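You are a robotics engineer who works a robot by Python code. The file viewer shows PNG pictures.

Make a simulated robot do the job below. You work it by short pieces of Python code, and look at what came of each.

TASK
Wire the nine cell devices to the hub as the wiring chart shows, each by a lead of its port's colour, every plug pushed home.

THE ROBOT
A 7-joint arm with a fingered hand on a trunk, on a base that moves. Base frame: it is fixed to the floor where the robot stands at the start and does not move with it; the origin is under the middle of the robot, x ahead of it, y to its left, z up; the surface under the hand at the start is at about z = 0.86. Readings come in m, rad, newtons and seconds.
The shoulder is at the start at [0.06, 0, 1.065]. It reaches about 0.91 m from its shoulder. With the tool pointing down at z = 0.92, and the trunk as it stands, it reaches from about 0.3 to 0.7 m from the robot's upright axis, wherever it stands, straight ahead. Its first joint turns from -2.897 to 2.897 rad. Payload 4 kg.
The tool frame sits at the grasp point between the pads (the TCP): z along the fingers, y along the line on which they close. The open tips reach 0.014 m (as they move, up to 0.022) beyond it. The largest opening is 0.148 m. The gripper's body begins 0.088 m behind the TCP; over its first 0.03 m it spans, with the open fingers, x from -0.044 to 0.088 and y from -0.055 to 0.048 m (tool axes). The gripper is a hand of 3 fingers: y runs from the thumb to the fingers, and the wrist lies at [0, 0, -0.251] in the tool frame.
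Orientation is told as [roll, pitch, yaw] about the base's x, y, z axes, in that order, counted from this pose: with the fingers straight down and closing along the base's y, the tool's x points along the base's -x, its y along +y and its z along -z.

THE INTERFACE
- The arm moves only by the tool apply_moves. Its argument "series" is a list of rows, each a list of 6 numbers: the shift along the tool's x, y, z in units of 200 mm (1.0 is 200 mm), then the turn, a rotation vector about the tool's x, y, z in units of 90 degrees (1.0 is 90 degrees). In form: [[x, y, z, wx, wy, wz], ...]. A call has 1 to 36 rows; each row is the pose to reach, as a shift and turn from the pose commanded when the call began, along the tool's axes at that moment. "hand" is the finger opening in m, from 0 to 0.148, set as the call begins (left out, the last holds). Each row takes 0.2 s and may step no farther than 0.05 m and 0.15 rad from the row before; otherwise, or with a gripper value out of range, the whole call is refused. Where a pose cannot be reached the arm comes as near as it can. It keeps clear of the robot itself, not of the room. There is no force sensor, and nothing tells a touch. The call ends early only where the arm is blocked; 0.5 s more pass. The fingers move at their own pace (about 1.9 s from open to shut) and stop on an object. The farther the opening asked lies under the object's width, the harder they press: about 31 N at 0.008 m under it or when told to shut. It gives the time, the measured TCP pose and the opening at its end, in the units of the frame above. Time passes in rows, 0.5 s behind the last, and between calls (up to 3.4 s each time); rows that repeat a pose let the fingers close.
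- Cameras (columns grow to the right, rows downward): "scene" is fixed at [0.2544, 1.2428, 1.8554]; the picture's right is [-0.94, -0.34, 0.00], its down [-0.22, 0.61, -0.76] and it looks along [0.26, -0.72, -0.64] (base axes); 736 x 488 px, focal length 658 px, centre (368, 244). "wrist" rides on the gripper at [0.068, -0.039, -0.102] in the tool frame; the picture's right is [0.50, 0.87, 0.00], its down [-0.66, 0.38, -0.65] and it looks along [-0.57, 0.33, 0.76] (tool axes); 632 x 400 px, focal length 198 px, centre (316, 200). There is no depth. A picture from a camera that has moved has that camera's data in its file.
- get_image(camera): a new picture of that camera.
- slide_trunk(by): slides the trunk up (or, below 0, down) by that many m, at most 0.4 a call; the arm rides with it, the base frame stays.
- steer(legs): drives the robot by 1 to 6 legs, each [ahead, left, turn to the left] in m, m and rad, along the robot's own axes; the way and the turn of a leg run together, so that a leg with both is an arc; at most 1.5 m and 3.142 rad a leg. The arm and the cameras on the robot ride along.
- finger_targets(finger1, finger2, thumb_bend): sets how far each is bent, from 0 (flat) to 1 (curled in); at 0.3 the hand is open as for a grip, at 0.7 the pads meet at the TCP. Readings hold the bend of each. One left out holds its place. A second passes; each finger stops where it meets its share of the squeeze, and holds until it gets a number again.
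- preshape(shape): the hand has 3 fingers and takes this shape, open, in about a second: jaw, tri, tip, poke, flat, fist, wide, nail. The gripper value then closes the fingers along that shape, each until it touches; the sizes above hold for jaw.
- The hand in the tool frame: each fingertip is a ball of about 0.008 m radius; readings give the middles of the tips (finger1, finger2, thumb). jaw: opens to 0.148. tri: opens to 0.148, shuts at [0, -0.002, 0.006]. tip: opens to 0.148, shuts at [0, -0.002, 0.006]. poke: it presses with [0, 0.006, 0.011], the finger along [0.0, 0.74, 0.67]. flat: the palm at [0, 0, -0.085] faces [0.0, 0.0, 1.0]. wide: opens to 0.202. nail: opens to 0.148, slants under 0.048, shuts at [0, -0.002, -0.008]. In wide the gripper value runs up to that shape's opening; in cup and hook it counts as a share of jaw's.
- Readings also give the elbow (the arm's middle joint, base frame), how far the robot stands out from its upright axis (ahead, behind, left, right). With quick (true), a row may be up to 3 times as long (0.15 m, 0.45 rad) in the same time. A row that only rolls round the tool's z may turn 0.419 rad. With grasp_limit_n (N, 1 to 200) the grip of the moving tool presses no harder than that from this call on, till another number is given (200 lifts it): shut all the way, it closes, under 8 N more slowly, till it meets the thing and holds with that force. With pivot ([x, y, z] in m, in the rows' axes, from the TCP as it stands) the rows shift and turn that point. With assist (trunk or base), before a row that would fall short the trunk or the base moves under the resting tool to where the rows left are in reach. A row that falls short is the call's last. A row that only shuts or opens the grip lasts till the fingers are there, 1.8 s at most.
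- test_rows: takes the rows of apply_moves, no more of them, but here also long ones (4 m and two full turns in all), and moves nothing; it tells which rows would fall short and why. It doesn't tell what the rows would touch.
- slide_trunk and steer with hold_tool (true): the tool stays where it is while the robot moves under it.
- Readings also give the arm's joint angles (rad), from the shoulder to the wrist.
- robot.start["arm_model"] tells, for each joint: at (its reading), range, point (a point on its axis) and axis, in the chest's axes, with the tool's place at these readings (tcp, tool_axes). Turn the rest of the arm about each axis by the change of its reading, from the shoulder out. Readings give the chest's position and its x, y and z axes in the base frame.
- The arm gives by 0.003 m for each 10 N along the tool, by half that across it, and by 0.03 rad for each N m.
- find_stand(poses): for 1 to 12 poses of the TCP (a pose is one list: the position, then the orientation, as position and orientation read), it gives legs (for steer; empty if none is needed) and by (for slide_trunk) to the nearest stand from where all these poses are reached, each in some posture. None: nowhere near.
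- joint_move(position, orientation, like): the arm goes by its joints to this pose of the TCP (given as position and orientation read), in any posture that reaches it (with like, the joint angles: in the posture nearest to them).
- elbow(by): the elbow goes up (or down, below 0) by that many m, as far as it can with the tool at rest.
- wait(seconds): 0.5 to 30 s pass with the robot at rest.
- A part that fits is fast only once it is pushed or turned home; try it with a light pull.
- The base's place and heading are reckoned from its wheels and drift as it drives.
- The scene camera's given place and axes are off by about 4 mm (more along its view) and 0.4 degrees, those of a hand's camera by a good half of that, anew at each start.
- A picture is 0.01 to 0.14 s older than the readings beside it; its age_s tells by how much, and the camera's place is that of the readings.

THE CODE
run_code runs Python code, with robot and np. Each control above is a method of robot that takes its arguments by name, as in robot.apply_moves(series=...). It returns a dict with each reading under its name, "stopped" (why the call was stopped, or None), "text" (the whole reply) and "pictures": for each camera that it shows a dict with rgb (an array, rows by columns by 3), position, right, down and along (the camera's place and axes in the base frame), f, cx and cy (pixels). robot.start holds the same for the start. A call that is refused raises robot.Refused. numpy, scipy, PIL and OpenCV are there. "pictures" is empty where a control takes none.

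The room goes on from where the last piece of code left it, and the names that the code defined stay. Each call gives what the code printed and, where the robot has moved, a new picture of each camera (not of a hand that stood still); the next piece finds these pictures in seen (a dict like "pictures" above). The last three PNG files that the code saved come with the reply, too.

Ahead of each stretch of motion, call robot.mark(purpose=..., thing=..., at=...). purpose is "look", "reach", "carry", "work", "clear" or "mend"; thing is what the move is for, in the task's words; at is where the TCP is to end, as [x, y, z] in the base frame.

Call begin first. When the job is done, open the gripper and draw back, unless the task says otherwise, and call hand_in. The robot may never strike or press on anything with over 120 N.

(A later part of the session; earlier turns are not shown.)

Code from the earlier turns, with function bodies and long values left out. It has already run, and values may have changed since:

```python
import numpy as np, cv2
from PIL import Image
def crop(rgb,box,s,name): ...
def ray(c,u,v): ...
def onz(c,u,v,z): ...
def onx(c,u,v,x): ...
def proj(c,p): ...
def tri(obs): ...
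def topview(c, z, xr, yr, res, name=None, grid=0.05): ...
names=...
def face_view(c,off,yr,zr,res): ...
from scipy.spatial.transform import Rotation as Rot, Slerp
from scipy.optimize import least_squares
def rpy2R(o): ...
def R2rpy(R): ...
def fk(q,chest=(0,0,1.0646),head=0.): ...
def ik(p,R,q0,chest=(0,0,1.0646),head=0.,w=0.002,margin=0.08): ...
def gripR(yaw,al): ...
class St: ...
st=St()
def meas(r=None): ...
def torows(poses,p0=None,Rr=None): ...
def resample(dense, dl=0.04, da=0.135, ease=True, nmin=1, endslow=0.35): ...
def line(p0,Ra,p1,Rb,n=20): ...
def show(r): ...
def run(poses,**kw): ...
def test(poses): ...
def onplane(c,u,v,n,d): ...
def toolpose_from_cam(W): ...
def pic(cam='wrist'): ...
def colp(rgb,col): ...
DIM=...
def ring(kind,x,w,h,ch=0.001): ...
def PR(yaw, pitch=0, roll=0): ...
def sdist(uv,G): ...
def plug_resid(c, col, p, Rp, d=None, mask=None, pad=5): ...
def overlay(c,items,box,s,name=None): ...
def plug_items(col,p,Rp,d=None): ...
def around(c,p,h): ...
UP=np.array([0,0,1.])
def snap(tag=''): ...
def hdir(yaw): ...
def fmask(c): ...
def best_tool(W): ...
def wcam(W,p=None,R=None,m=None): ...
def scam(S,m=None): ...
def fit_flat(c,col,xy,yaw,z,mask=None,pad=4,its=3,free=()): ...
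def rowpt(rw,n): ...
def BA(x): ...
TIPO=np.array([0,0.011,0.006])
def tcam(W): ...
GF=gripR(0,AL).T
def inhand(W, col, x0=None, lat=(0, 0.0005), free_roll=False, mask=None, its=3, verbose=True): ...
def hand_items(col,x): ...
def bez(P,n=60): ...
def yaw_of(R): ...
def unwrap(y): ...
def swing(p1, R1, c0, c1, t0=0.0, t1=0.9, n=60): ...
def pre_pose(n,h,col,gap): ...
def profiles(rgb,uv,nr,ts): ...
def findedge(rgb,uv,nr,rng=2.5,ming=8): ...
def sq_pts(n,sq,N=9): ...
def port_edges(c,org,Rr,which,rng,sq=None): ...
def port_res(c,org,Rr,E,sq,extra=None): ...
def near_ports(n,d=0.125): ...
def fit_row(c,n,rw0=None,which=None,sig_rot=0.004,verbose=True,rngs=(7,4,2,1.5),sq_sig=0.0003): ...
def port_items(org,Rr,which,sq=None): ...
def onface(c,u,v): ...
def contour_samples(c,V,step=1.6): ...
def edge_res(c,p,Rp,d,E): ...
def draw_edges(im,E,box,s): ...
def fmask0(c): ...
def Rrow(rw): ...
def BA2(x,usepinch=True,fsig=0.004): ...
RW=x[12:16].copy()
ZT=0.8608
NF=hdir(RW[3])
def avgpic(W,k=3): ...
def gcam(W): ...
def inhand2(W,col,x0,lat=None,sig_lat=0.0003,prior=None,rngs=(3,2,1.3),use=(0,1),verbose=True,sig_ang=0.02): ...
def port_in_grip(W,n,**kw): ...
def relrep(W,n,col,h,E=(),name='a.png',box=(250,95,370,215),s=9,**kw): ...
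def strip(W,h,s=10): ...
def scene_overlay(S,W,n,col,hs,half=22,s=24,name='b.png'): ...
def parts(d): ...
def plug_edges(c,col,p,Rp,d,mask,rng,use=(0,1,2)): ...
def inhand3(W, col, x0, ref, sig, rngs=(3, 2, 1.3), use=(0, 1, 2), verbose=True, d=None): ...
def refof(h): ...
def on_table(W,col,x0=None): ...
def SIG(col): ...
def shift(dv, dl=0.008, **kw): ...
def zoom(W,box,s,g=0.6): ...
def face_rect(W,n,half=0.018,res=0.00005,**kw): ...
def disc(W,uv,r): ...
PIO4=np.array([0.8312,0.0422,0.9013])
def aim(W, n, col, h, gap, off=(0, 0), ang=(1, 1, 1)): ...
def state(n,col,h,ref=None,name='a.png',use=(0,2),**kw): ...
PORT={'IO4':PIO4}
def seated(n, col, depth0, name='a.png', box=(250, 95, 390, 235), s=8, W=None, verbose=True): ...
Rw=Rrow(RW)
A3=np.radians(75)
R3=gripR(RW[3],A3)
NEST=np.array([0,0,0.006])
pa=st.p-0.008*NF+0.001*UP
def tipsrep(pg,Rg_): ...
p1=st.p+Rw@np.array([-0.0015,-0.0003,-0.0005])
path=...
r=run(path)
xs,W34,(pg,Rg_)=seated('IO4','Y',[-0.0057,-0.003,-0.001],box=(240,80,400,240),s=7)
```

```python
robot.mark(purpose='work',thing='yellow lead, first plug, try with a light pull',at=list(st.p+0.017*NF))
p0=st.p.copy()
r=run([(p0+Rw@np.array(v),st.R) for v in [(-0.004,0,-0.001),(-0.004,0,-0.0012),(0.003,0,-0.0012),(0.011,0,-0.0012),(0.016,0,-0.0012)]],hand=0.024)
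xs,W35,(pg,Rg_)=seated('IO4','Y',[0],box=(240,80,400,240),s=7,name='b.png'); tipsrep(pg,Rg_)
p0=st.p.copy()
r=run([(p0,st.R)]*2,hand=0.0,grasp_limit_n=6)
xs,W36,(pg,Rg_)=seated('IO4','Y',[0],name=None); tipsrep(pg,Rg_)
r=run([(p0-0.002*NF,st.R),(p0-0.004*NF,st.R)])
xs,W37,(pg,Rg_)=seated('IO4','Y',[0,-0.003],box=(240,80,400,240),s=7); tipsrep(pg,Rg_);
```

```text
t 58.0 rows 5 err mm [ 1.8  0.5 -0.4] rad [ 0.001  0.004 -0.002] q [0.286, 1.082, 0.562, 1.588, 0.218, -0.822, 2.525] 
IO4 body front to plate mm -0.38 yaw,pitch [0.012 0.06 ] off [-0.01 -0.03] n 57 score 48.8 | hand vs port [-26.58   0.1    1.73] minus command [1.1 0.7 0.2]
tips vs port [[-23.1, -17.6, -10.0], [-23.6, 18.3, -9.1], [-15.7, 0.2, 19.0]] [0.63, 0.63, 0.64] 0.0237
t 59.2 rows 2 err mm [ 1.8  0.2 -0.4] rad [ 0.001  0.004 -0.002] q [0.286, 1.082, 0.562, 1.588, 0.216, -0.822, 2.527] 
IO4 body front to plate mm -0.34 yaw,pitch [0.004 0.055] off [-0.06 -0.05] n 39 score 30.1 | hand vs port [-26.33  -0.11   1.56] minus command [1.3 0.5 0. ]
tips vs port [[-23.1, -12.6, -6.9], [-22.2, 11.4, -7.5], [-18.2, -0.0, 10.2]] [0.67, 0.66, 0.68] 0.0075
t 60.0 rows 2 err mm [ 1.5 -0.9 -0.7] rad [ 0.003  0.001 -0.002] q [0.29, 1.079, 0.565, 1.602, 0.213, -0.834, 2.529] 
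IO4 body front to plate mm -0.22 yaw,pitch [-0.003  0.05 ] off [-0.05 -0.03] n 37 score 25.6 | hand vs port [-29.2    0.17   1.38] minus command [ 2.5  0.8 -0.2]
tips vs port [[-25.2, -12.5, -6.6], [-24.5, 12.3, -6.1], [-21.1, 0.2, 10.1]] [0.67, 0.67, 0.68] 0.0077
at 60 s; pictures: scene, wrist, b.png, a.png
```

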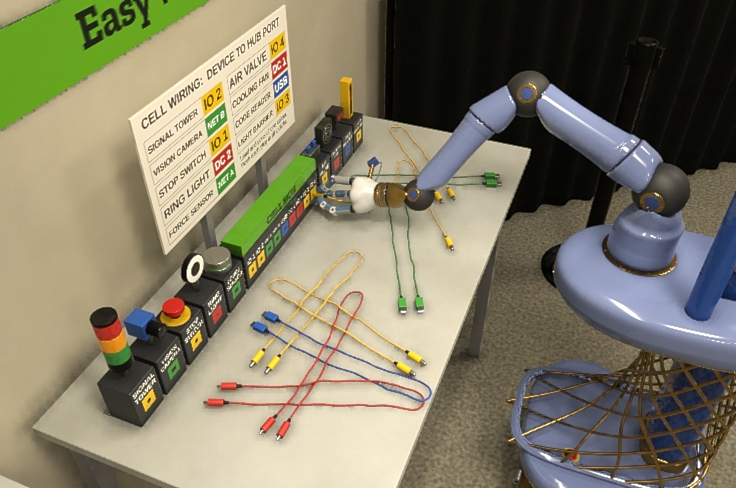

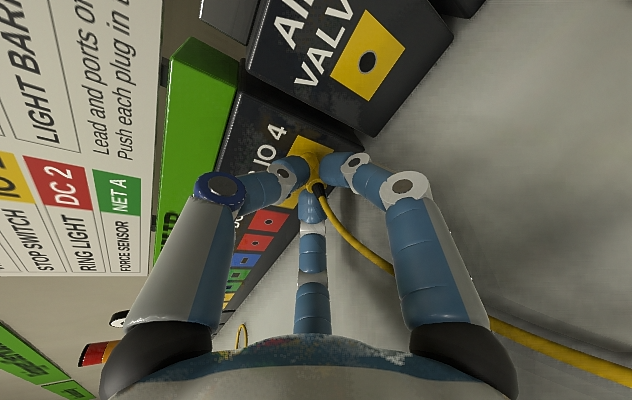

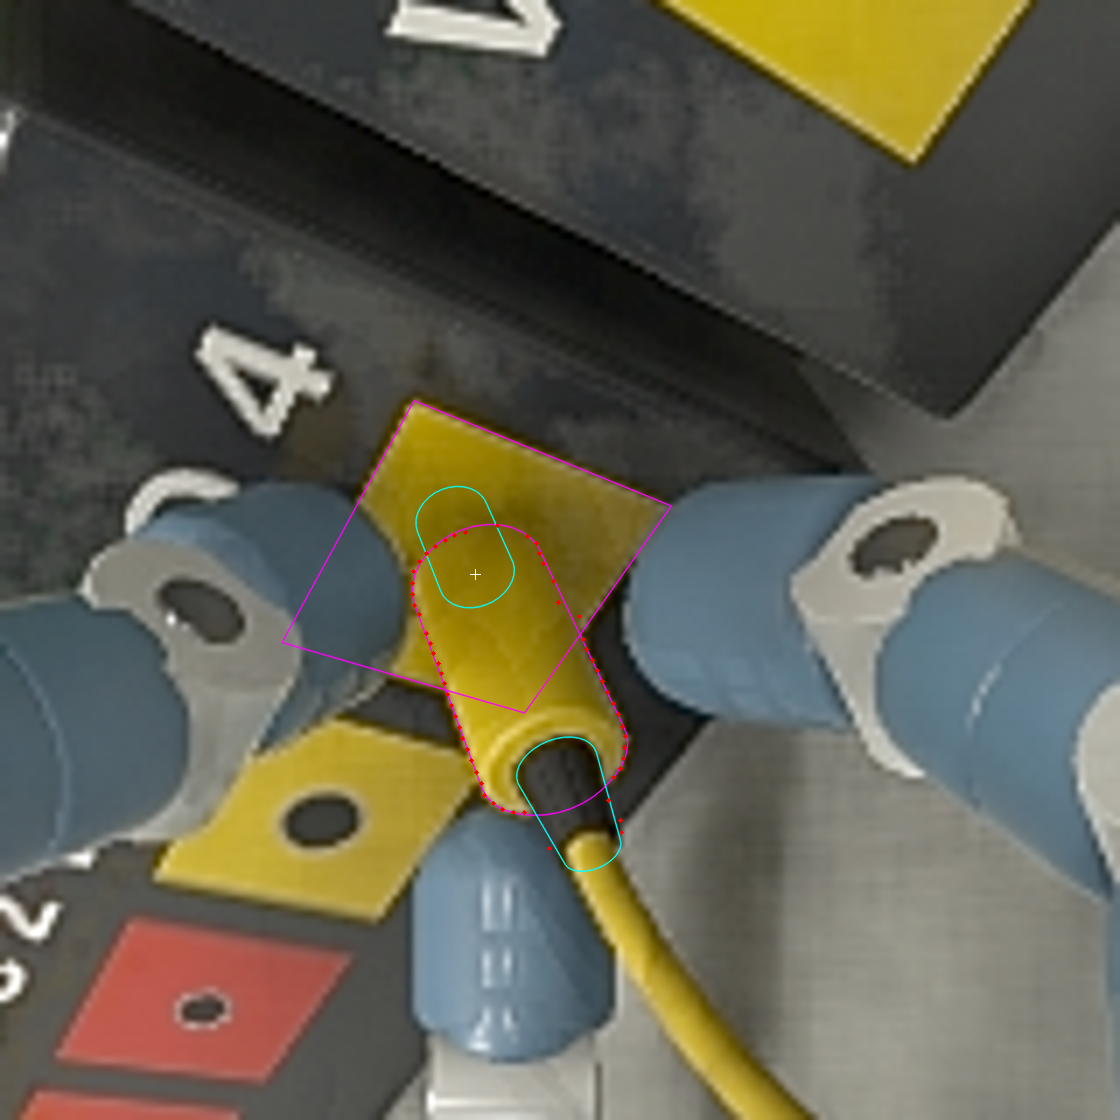

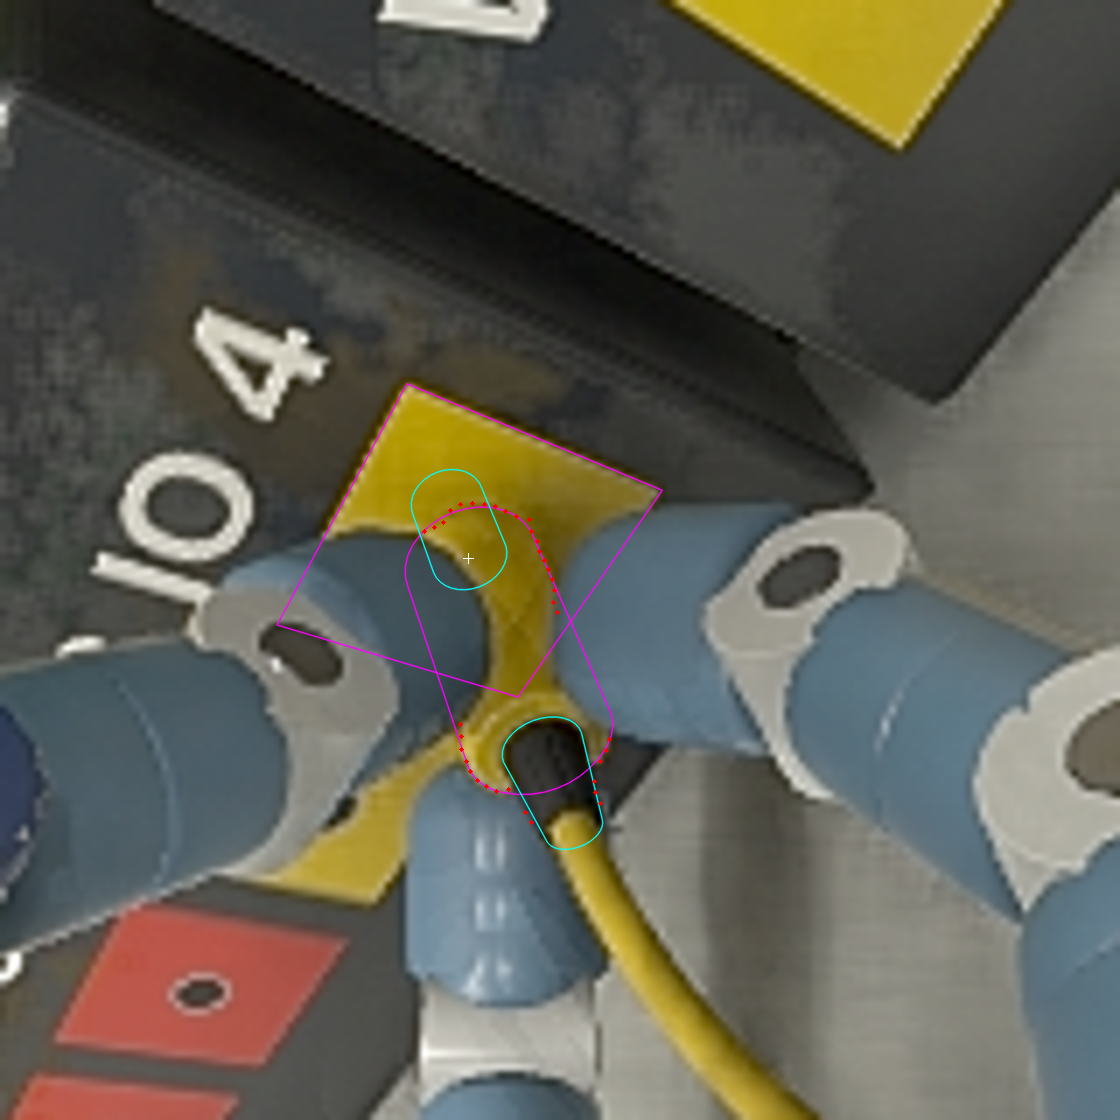

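```python
def chest():
    r=st.last; return r['chest position'],np.arctan2(r['chest axes'][0][1],r['chest axes'][0][0])
def simik(path,q=None,every=3):
    q=np.array(st.last['joint angles']) if q is None else q; ch,hd=chest()
    for i,(p,R) in enumerate(path):
        q,e=ik(p,R,q,ch,hd)
        if i%every==0 or i==len(path)-1: print(i,q.round(2),round(e,4))
    return q
def scene_plug(col,xy,yaw,S=None,show_=None):
    S=S or pic('scene'); c=scam(S); z=ZT+DIM[col]['h']/2
    x,e=fit_flat(c,col,xy,yaw,z,pad=2); print('scene plug',x[:3].round(4),round(e,3))
    if show_: overlay(c,plug_items(col,np.r_[x[:2],z],PR(x[2])),around(c,np.r_[x[:2],z],30),12,show_)
    return x[:3]
AP=np.radians(40); BACK={'Y':0.0255}
def hover_pose(col,x,up=0.030,back=0.008):
    Rg=gripR(x[2],AP); g=np.r_[x[:2],ZT+0.008]-(BACK[col]+back)*hdir(x[2])+up*UP
    return g-Rg@TIPO,Rg
def leave_and_go(p1,R1,back=0.022,lift=0.07,c1=None,t0=0.08,t1=0.9):
    # draw back along the port's axis, then swing to the next hover pose
    p0,Rs=st.p.copy(),st.R.copy(); pa=p0-back*NF
    first=[(p0,Rs),(p0-0.3*back*NF,Rs),(pa+0.002*UP,Rs)]
    st.p=pa+0.002*UP
    c1=0.06*UP-0.03*hdir(yaw_of(R1)) if c1 is None else c1
    rest=resample(swing(p1,R1,-0.04*NF+lift*UP,c1,t0,t1)); st.p=p0
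    return first+rest
xb=scene_plug('Y',(0.464,0.088),2.16,show_='a.png')
p1,R1=hover_pose('Y',xb); path=leave_and_go(p1,R1); print(len(path)); test(path); simik(path);
```

```text
scene plug [0.4655 0.0873 2.2397] 0.171
23
every row is in reach
fingertips at the last pose, as now bent (base frame): [[0.493, 0.072, 0.902], [0.475, 0.057, 0.902], [0.476, 0.074, 0.913]]
0 [ 0.3   1.08  0.57  1.62  0.2  -0.85  2.54] 0.0
3 [ 0.34  0.98  0.59  1.79  0.21 -0.91  2.56] 0.0
6 [ 0.7   0.89  0.79  1.93 -0.35 -0.52  2.72] 0.0
9 [ 1.09  1.23  1.29  1.86 -0.74  0.14  2.55] 0.0
12 [ 1.12  1.42  1.5   1.68 -0.66  0.73  2.18] 0.0
15 [ 1.02  1.44  1.55  1.51 -0.62  1.16  1.92] 0.0
18 [ 0.92  1.42  1.55  1.43 -0.64  1.46  1.69] 0.0
21 [ 0.86  1.42  1.53  1.49 -0.72  1.58  1.53] 0.0
22 [ 0.87  1.43  1.52  1.53 -0.73  1.54  1.53] 0.0
at 60 s; pictures: scene, wrist, a.png
```

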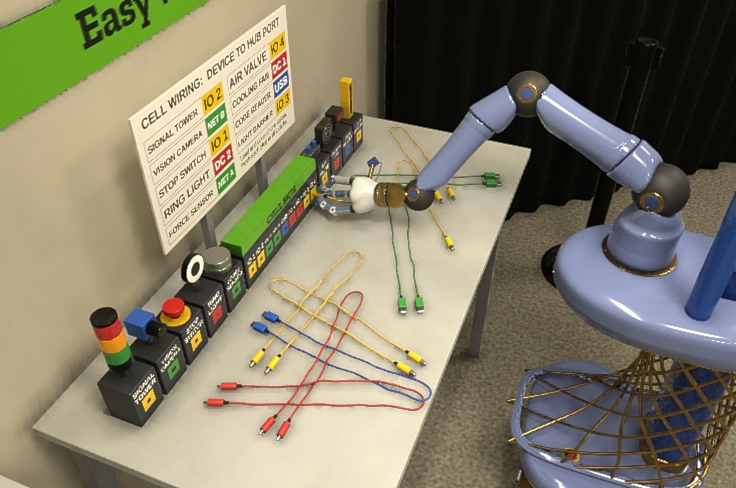

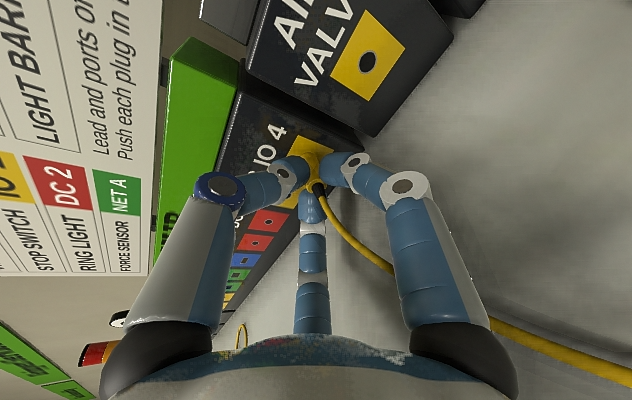

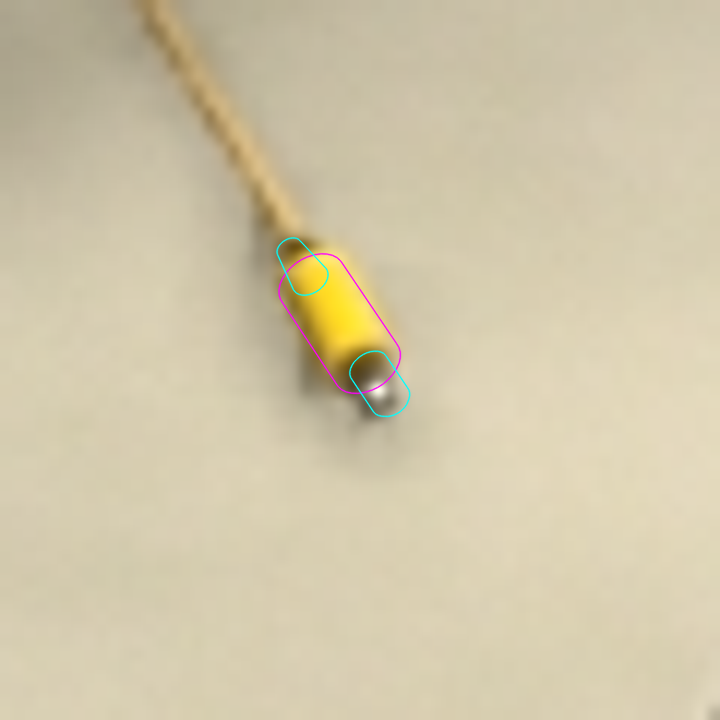

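```python
def swing(p1,R1,c0,c1,t0=0.0,t1=0.9,n=60,a0=None,a1=None):
    y0,y1=unwrap(yaw_of(st.R)),unwrap(yaw_of(R1))
    Rz=lambda a:Rot.from_euler('z',a).as_matrix()
    sl=Slerp([0,1],Rot.from_matrix([Rz(-y0)@st.R,Rz(-y1)@R1]))
    Ps=bez([st.p,st.p+c0,p1+c1,p1],n);out=[]
    sm=lambda t,a,b:(lambda s_:s_*s_*(3-2*s_)*0.5+0.5*s_)(np.clip((t-a)/(b-a),0,1))
    for t,p in zip(np.linspace(0,1,n+1),Ps):
        out.append((p,Rz(y0+(y1-y0)*sm(t,t0,t1))@sl(sm(t,t0 if a0 is None else a0,t1 if a1 is None else a1)).as_matrix()))
    return out
def leave_and_go(p1,R1,back=0.022,lift=0.07,c1=None,t0=0.08,t1=0.9,a0=0.0,a1=0.45):
    p0,Rs=st.p.copy(),st.R.copy(); pa=p0-back*NF
    first=[(p0,Rs),(p0-0.3*back*NF,Rs),(pa+0.002*UP,Rs)]
    st.p=pa+0.002*UP
    c1=0.06*UP-0.03*hdir(yaw_of(R1)) if c1 is None else c1
    rest=resample(swing(p1,R1,-0.04*NF+lift*UP,c1,t0,t1,a0=a0,a1=a1)); st.p=p0
    return first+rest
path=leave_and_go(p1,R1); r=test(path); simik(path,every=4)
assert 'every row is in reach' in r['text']
robot.mark(purpose='clear',thing='yellow lead, first plug',at=list(path[2][0]))
r=run(path[:3],hand=0.029,grasp_limit_n=200)
robot.mark(purpose='reach',thing='yellow lead, second plug',at=list(p1-0.03*UP))
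r=run(path[3:])
r=robot.finger_targets(thumb_bend=1.0); st.last=r; show(r)
def wrist_plug(col,x,name='a.png',box=(250,100,400,250)):
    W=avgpic(snap(),1); c=wcam(W); z=ZT+DIM[col]['h']/2
    xx,e=fit_flat(c,col,x[:2],x[2],z,mask=fmask(c)); m=fmask0(c); xe=xx[:3].copy(); un=lambda x:(np.r_[x[:2],z],PR(x[2]),DIM[col])
    for rng in(2,1.3):
        E=plug_edges(c,col,*un(xe),m,rng); xe=least_squares(lambda x:edge_res(c,*un(x),E)/0.3,xe,x_scale=[1e-3,1e-3,.03],loss='soft_l1').x
    print('wrist plug',xx[:3].round(4),round(e,3),'edges',xe.round(4),len(E),edge_res(c,*un(xe),E).std().round(2))
    if name: Image.fromarray(draw_edges(overlay(c,plug_items(col,*un(xe)),box,6),E,box,6)).save(name)
    return (xe+xx[:3])/2,W
xb,W=wrist_plug('Y',xb)
```

```text
every row is in reach
fingertips at the last pose, as now bent (base frame): [[0.493, 0.072, 0.902], [0.475, 0.057, 0.902], [0.476, 0.074, 0.913]]
0 [ 0.3   1.08  0.57  1.62  0.2  -0.85  2.54] 0.0
4 [ 0.39  0.86  0.6   1.82  0.26 -0.64  2.51] 0.0
8 [0.7  0.78 0.83 1.78 0.01 0.06 2.39] 0.0
12 [ 0.84  0.86  1.    1.64 -0.11  0.61  2.06] 0.0
16 [ 0.89  1.    1.12  1.53 -0.19  1.02  1.68] 0.0
20 [ 0.82  1.09  1.16  1.46 -0.3   1.35  1.36] 0.0
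23 [ 0.79  1.12  1.15  1.53 -0.36  1.37  1.25] 0.0
t 62.1 rows 3 err mm [ 0.1  1.  -2.6] rad [ 0.001  0.005 -0.005] q [0.314, 1.038, 0.578, 1.716, 0.208, -0.897, 2.546] 
t 66.7 rows 21 err mm [0.5 0.  0.5] rad [ 0.001 -0.003  0.001] q [0.798, 1.141, 1.183, 1.524, -0.391, 1.386, 1.274] 
{'t': 68.0, 'stopped': None, 'position': [0.4842, 0.0644, 0.9113], 'orientation': [-0.696, 0.002, -2.475], 'width': 0.0363, 'bend': [0.62, 0.62, 1.0], 'fingertips': [[0.0186, 0.0113, 0.0062], [-0.0184, 0.0115, 0.0058], [-0.0004, 0.0279, -0.0385]], 'joint angles': [0.798, 1.141, 1.183, 1.524, -0.391, 1.386, 1.276], 'chest position': [0.0011, 0.0008, 1.0663], 'robot x, y, heading': [0.003, 0.0004, -0.002]}
vs cmd: cam [ 0.3 -0.8  1.1] [-0.0003 -0.0028 -0.0023] read [ 0.8 -0.2  0.8] [-0.0004 -0.0029 -0.0023] fk [1.1 0.6 2.4] [-0.0017 -0.0018 -0.0015]
wrist plug [0.4661 0.0885 2.1512] 0.107 edges [0.4666 0.0882 2.152 ] 64 0.25
at 68 s; pictures: scene, wrist, a.png
```

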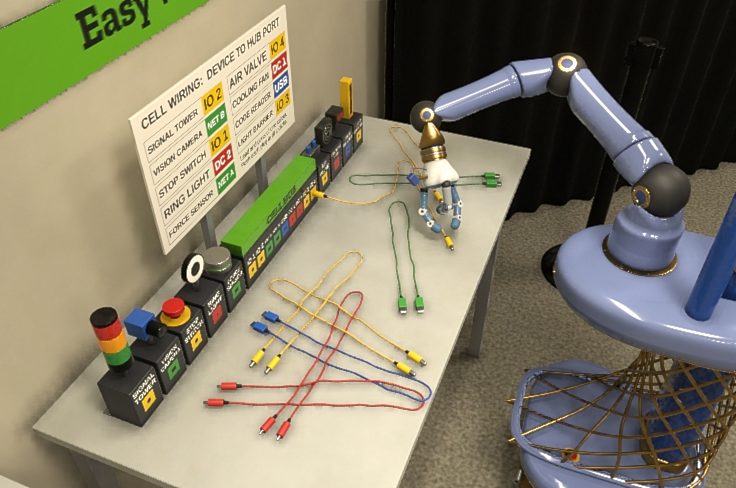

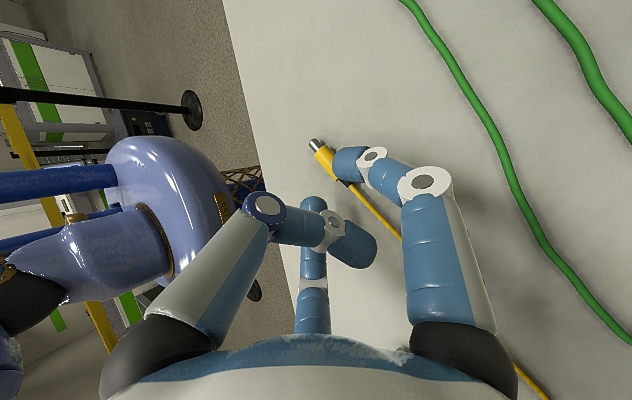

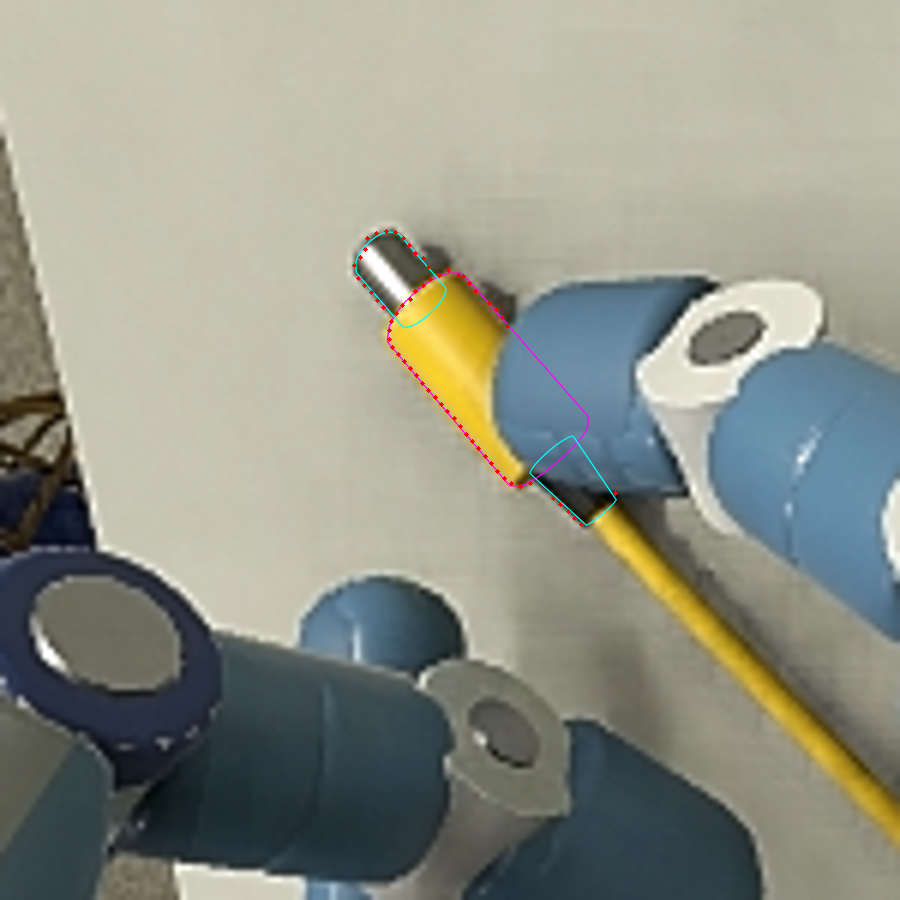

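```python
def tipsg(): return np.array(st.last['fingertips'])@GF
def pick(col,x,W,press=0.004,num=0.9,name='a.png',pinch=True):
    pb,Rb=best_tool(W); lag=(pb-st.p)*0.5
    Rg=gripR(x[2],AP); g=np.r_[x[:2],ZT+press]-BACK[col]*hdir(x[2]); p1=g-Rg@TIPO-lag*[1,1,0]
    pm=p1+0.018*UP-0.002*hdir(x[2])
    path=resample(line(st.p,st.R,pm,Rg),dl=0.012,da=0.1,ease=False)+[(p1+0.008*UP,Rg),(p1+0.002*UP,Rg),(p1,Rg)]
    r=run(path); print('tips open',(tipsg()[:2]*1e3).round(1).tolist(),r['bend'])
    if not pinch: return
    return squeeze(col,num,name)
def squeeze(col,num=0.9,name='a.png'):
    r=robot.finger_targets(finger1=num,finger2=num); st.last=r; t=tipsg(); print('tips shut',(t[:2]*1e3).round(1).tolist(),r['bend'])
    W=avgpic(snap(),2); pb,Rb=best_tool(W); G=Rb@GF
    print('tips above table',round((pb+G@t[:2].mean(0))[2]*1e3-ZT*1e3,1))
    h,E=held(W,col,name=name); print('axis at the pinch above table',round((pb+G@(h[:3]-0.022*PR(*h[3:])[:,0]))[2]*1e3-ZT*1e3,1))
    return h
def held(W,col,h0=None,name=None,use=(0,1,2),pitch=0.1,box=(250,100,400,250)):
    t=tipsg()[:2].mean(0); cyl=DIM[col]['kind']=='cyl'
    if h0 is None:
        h0=inhand(W,col,[t[0]+0.023,t[1],t[2],0,pitch,0],lat=(t[1],0.0003),verbose=False,free_roll=not cyl)
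    h,E=inhand3(W,col,h0,np.array([t[1],t[2]-0.002,0,pitch,0]),np.array([0.0005,0.003,0.018,0.12,0.001 if cyl else 0.04]),use=use,rngs=(3,2,1.5,1.3))
    print('pinch behind front',round((h[0]-t[0])*1e3,1),'tips above axis',round((t[2]-(h[2]-(h[0]-t[0])*np.tan(h[4])))*1e3,1))
    if name: Image.fromarray(draw_edges(overlay(gcam(W),plug_items(col,h[:3],PR(*h[3:])),box,6),E,box,6)).save(name)
    return h,E
h=pick('Y',xb,W)
```

```text
t 69.3 rows 5 err mm [ 0.2 -1.3  1.8] rad [-0.003 -0.003  0.001] q [0.831, 1.166, 1.155, 1.611, -0.408, 1.255, 1.325] 
tips open [[-3.6, -18.8, -9.8], [-4.6, 18.7, -9.7]] [0.63, 0.63, 1.0]
tips shut [[-0.5, -12.0, -6.1], [-0.1, 12.7, -6.4]] [0.68, 0.68, 1.0]
vs cmd: cam [-1.1 -0.7  1. ] [-0.002  -0.0026  0.0024] read [ 0.9 -1.5  0.3] [-0.0029 -0.0031  0.0008] fk [-0.2 -0.5  1. ] [-0.0017 -0.0023  0.0026]
tips above table 10.0
in hand mm [22.85  0.06 -8.87] ypr [-0.007  0.002 -0.   ] sd [0.39 0.43 0.72] [0.013 0.023 0.001] n 79 rms 0.26
pinch behind front 23.1 tips above axis 2.7
axis at the pinch above table 7.4
at 70 s; pictures: scene, wrist, a.png
```

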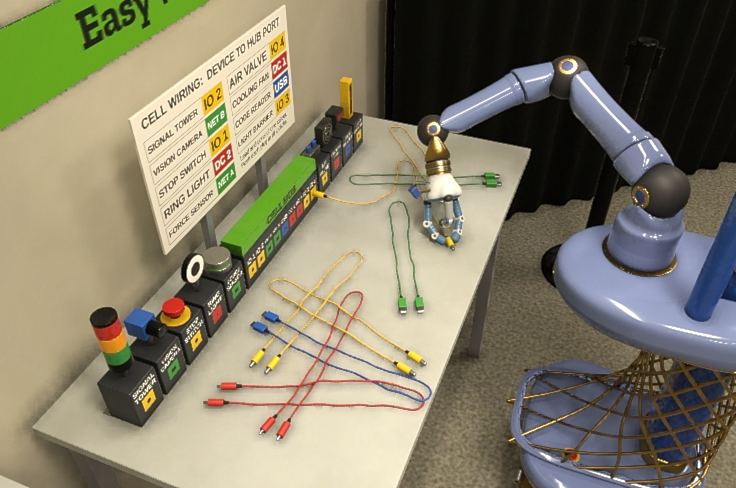

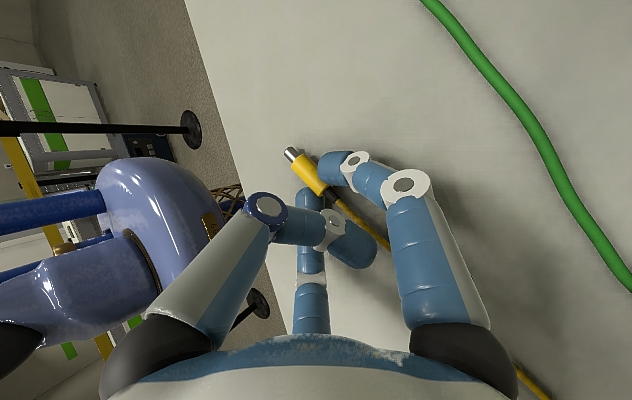

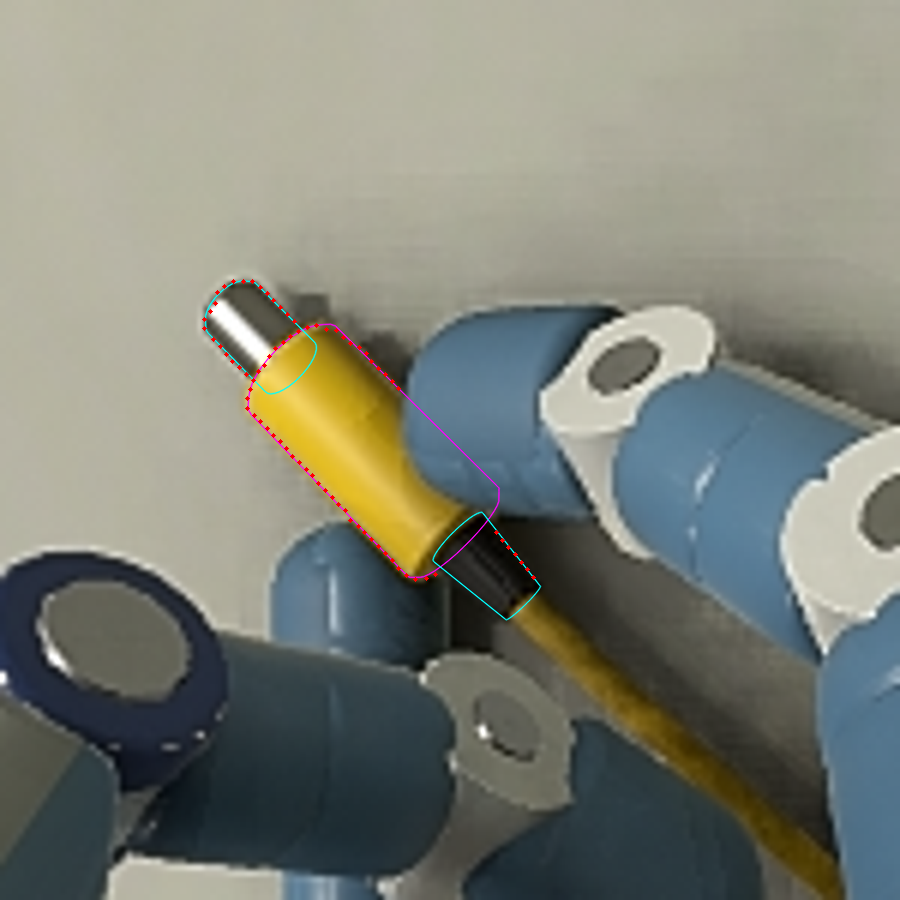

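```python
RW=RW+np.array([-0.0004,0.0001,-0.0004,0]); Rw=Rrow(RW)
for n in names: PORT[n]=rowpt(RW,n)
def port_pose(n,col,h,gap):
    Rp=PR(*h[3:]) if DIM[col]['kind']=='box' else PR(h[3],h[4])
    G=Rrow(RW)@Rp.T; tip=h[:3]+Rp[:,0]*DIM[col]['tl']
    return PORT[n]-NF*gap-G@tip, G@GF.T
def carry_path(n,col,h,gap=0.012,lift=0.06,via=0.07,**kw):
    p1,R1=port_pose(n,col,h,gap)
    return resample(swing(p1,R1,lift*UP+0.04*UP,-via*NF+0.02*UP,t0=0.06,t1=0.88,**kw),endslow=0.25)
path=carry_path('valve','Y',h); print(len(path)); r=test(path+[(path[-1][0]+0.025*NF,path[-1][1])]); simik(path);
```

```text
19
every row is in reach
fingertips at the last pose, as now bent (base frame): [[0.808, -0.037, 0.904], [0.808, -0.012, 0.904], [0.762, -0.023, 0.924]]
0 [ 0.84  1.14  1.18  1.6  -0.38  1.27  1.35] 0.0
3 [ 0.96  1.03  1.19  1.67 -0.28  1.06  1.57] 0.0
6 [ 1.    0.93  1.14  1.74 -0.2   0.8   1.81] 0.0
9 [ 0.94  0.82  1.02  1.79 -0.12  0.52  2.09] 0.0
12 [ 0.7   0.7   0.74  1.76 -0.05  0.29  2.45] 0.0
15 [0.21 0.68 0.21 1.6  0.01 0.21 2.92] 0.0
18 [-0.05  0.87 -0.15  1.29  0.29  0.34  2.92] 0.0
at 70 s; pictures: scene, wrist
```

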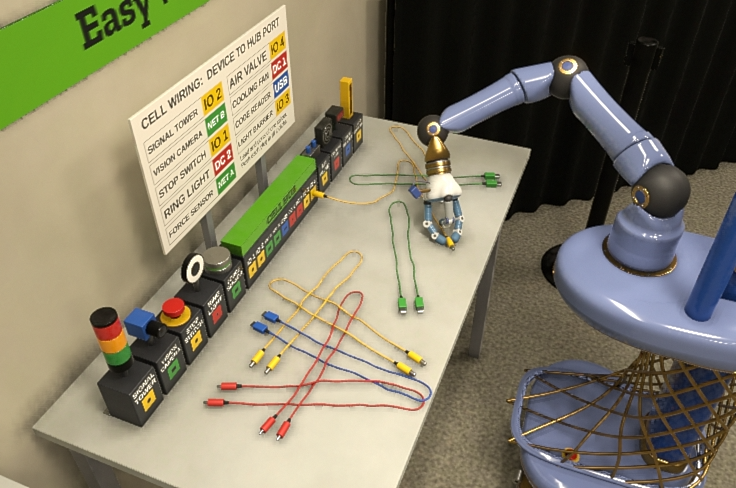

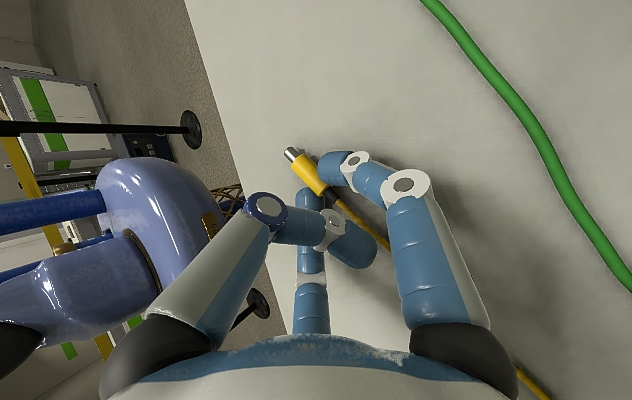

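```python
robot.mark(purpose='carry',thing='yellow lead, second plug, to the air valve',at=list(path[-1][0]))
r=run(path)
def at_port(n,col,h,name='a.png',use=(0,1,2),**kw):
    W=avgpic(snap(),2); h2,E=held(W,col,h,use=use,pitch=h[4])
    d,a,xp=relrep(W,n,col,h2,E,name=name,box=(250,90,380,220),s=7,**kw)
    return W,h2,d,a,xp
W,h,d,a,xp=at_port('valve','Y',h)
```

```text
t 74.4 rows 19 err mm [ 1.   2.5 -0.6] rad [ 0.003  0.003 -0.001] q [-0.086, 0.876, -0.201, 1.281, 0.384, 0.354, 2.864] 
vs cmd: cam [ 2.3  2.2 -0.2] [-0.001  0.003 -0.001] read [ 1.   2.5 -0.6] [ 0.0031  0.0035 -0.0015] fk [2.1 1.4 0.6] [ 0.001   0.0034 -0.0011]
in hand mm [22.56 -0.24 -8.73] ypr [-0.009  0.034 -0.   ] sd [0.35 0.41 0.68] [0.013 0.023 0.001] n 87 rms 0.26
pinch behind front 22.7 tips above axis 3.3
port valve [ 0.8295 -0.0256  0.9002] rot [ 0.0012  0.0015 -0.    ] sq 0.03002 sd [0.1  0.05 0.16 2.19 2.56 1.51 0.05] n {'IO3': 0, 'IO4': 21, 'valve': 34, 'fan': 20} rms px 0.18
tip vs hole mm (in,left,up) [-11.77   2.02   1.31] body front [-22.76   2.05   0.98] yaw,pitch,roll [-0.003  0.031 -0.   ]
at 74 s; pictures: scene, wrist, a.png
```

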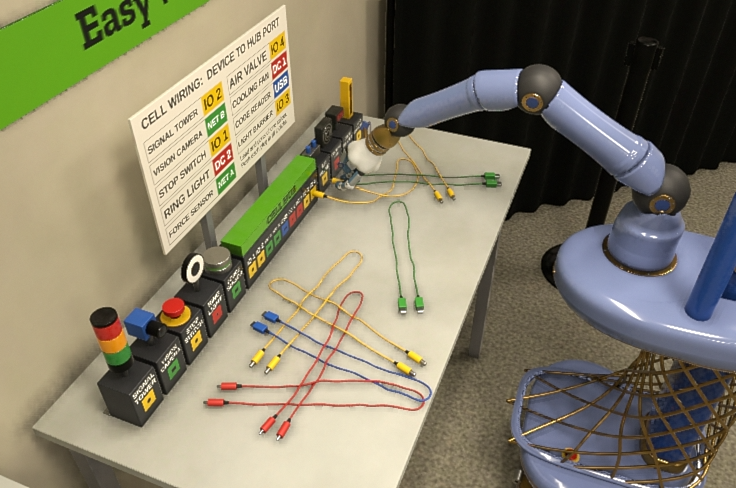

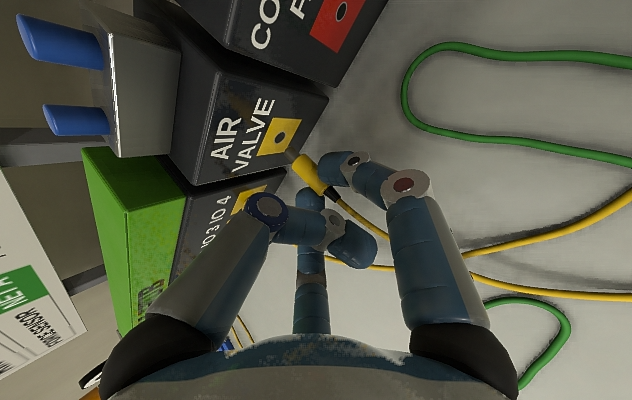

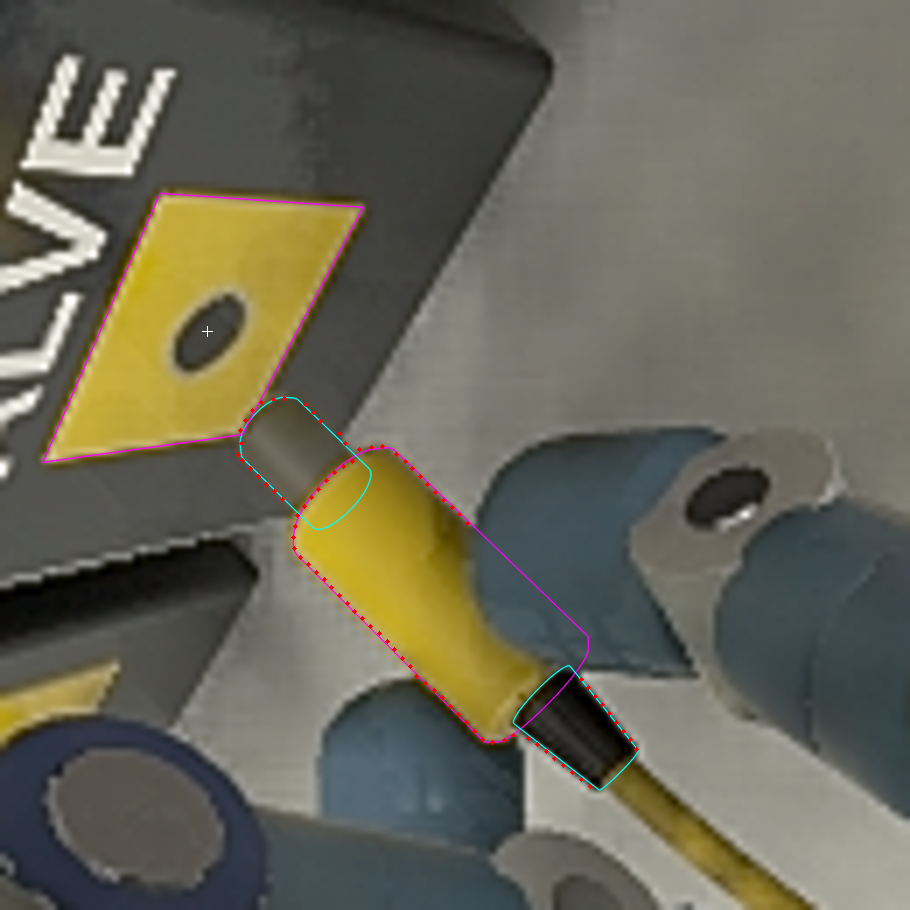

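```python
def align(W,n,col,h,gap=0.002,off=(0,0),k=1.0):
    p1,R1=aim(W,n,col,h,gap,off)
    dv=Rrow(RW).T@(p1-st.p)
    path=[(st.p+Rrow(RW)@(dv*[a,b,b]),R1) for a,b in((0.45,0.8),(0.85,1),(1,1))]
    return run(path)
robot.mark(purpose='work',thing='yellow lead, second plug, into the air valve',at=list(st.p+0.018*NF))
r=align(W,'valve','Y',h)
W,h,d,a,xp=at_port('valve','Y',h)
```

```text
t 75.4 rows 3 err mm [ 0.8  0.8 -0.5] rad [-0.001  0.001 -0.002] q [-0.119, 0.927, -0.284, 1.187, 0.469, 0.447, 2.827] 
vs cmd: cam [ 0.8 -0.   0.1] [-0.0015 -0.0002 -0.0048] read [ 0.8  0.8 -0.5] [-0.001   0.001  -0.0022] fk [ 1.1  1.1 -0.2] [-0.0003  0.0017 -0.0024]
in hand mm [22.55 -0.01 -9.13] ypr [-0.002  0.023 -0.   ] sd [0.35 0.48 0.81] [0.017 0.031 0.001] n 70 rms 0.19
pinch behind front 22.7 tips above axis 3.4
port valve [ 0.8297 -0.0256  0.9   ] rot [-0.0002  0.0023  0.    ] sq 0.03002 sd [0.1  0.06 0.2  2.65 2.54 1.7  0.05] n {'IO3': 0, 'IO4': 0, 'valve': 32, 'fan': 24} rms px 0.07
tip vs hole mm (in,left,up) [-2.68 -1.17 -0.32] body front [-13.68  -1.23  -0.23] yaw,pitch,roll [ 0.005 -0.008 -0.001]
at 75 s; pictures: scene, wrist, a.png
```

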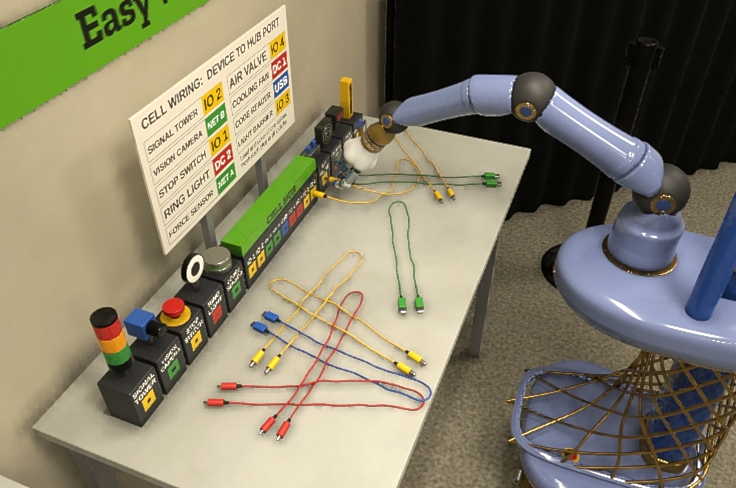

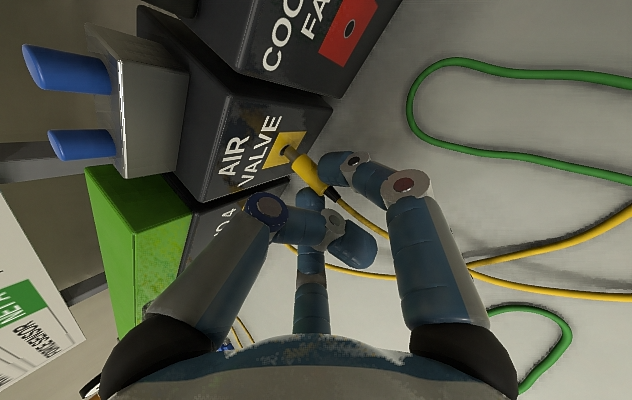

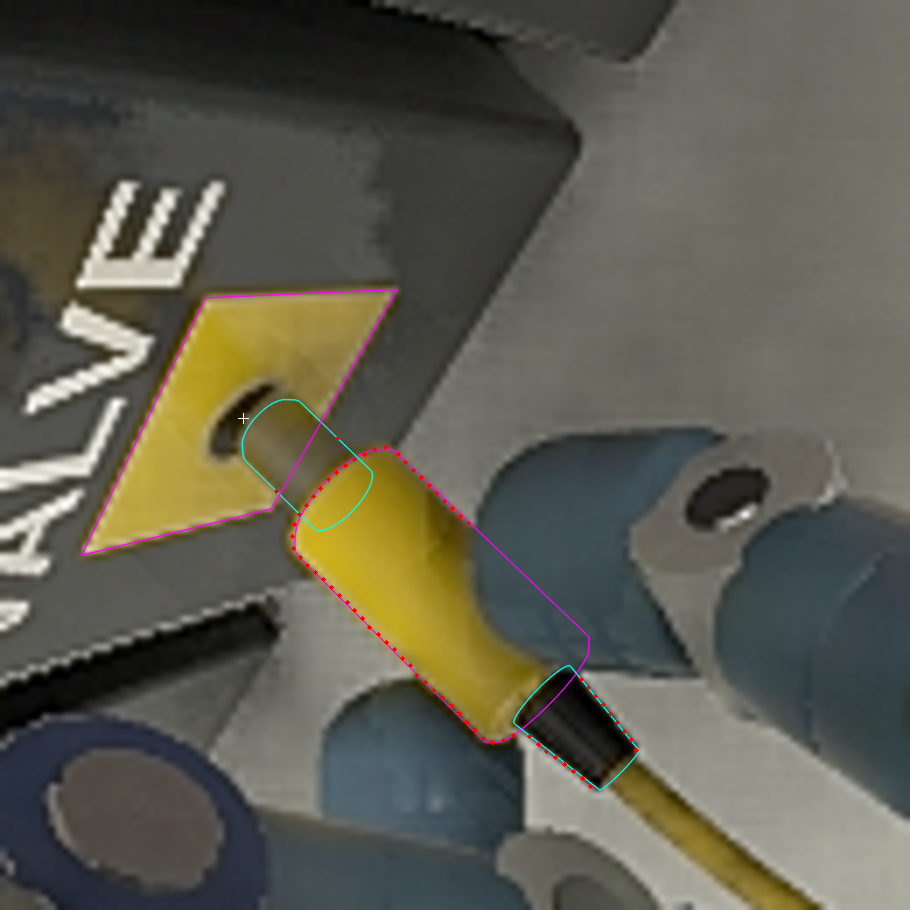

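```python
def push(d,total,step=0.0025,dz=0.0):
    # take out the side error in the first row, then go straight in
    n=int(np.ceil(total/step)); first=min(max(-d[0]-0.001,0.0003),total/n)
    xs_=np.r_[first,np.linspace(first,total,n+1)[1:]]
    return run([(st.p+Rrow(RW)@np.array([x,-d[1],-d[2]+dz*x/total]),st.R) for x in xs_])
r=push(d,-d[0]+0.004)
W,h,d,a=state('valve','Y',h+[-0.001,0,0,0,0,0],box=(250,90,380,220),s=7)
```

```text
t 76.5 rows 4 err mm [-1.5 -0.2 -1. ] rad [-0.001  0.001 -0.002] q [-0.134, 0.949, -0.319, 1.147, 0.506, 0.473, 2.815] 
in hand mm [21.27 -0.   -8.68] ypr [ 0.018  0.068 -0.   ] sd [0.3  0.45 0.76] [0.018 0.032 0.001] n 69 rms 0.28
hand vs port [-30.51  -0.4    9.01] minus command [-1.41  0.76  0.06] tips [[-1.0, -12.0, -6.8], [-0.5, 12.1, -6.9]] [0.68, 0.68, 1.0]
tip vs hole mm (in,left,up) [1.47 0.01 0.06] body front [-9.52 -0.26 -0.34] yaw,pitch,roll [ 0.025  0.037 -0.   ]
at 77 s; pictures: scene, wrist, a.png
```

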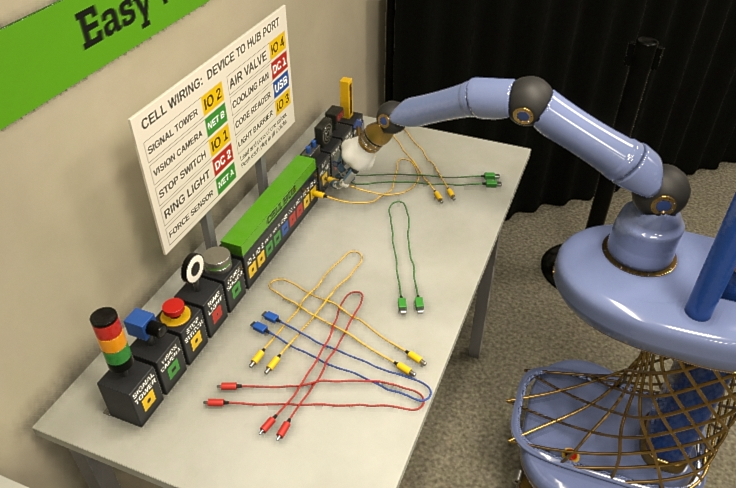

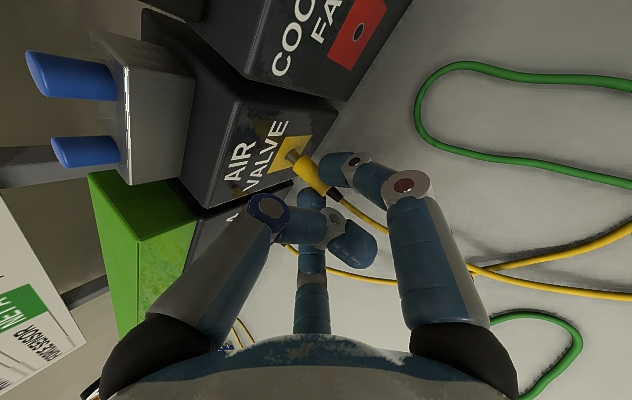

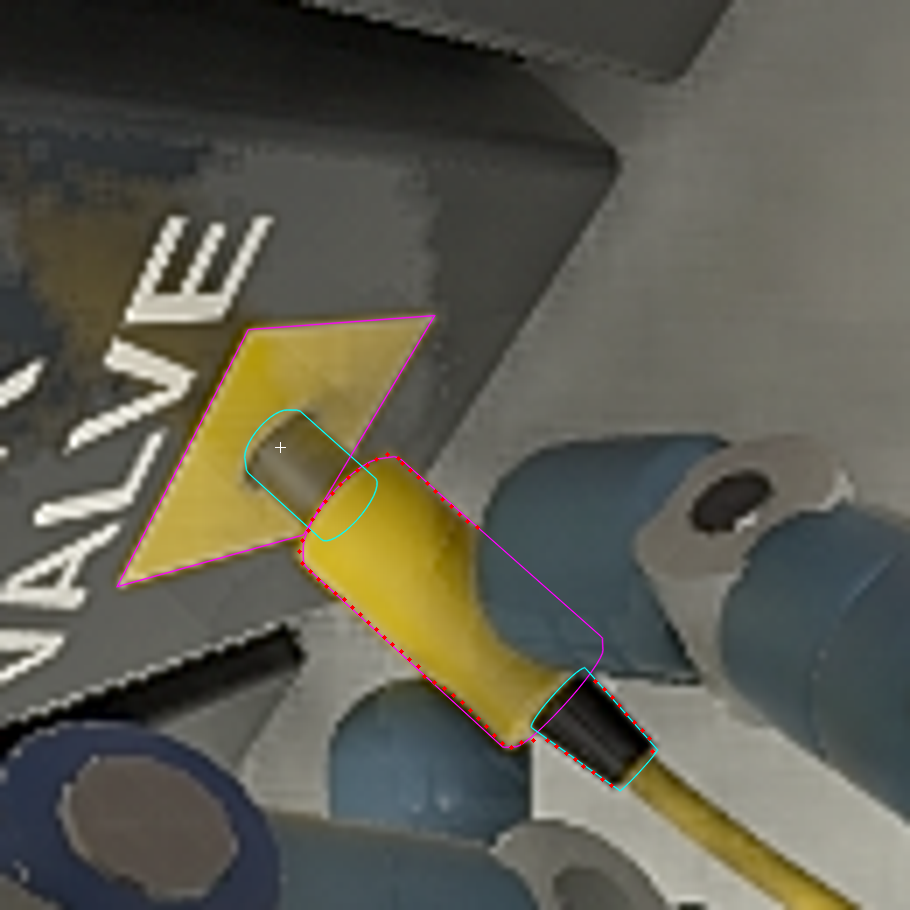

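```python
r=run([(st.p+Rw@np.array(v),st.R) for v in [(0.002,0.0004,0.001),(0.004,0.0005,0.0014),(0.006,0.0005,0.0016)]])
W,h,d,a=state('valve','Y',h+[-0.001,0,-0.0005,0,0,0],box=(250,90,380,220),s=7)
```

```text
t 77.6 rows 3 err mm [ 0.5 -0.9  0.3] rad [-0.001  0.001 -0.002] q [-0.133, 0.969, -0.33, 1.101, 0.504, 0.501, 2.829] 
in hand mm [22.08 -0.62 -9.85] ypr [ 0.021  0.069 -0.   ] sd [0.37 0.5  0.91] [0.022 0.042 0.001] n 28 rms 0.57
hand vs port [-23.67  -0.76  11.67] minus command [-0.56 -0.1   1.12] tips [[-1.1, -10.6, -7.1], [-1.1, 11.5, -6.9]] [0.68, 0.68, 1.0]
tip vs hole mm (in,left,up) [ 9.08 -0.95  1.53] body front [-1.91 -1.25  1.12] yaw,pitch,roll [ 0.027  0.037 -0.   ]
at 78 s; pictures: scene, wrist, a.png
```

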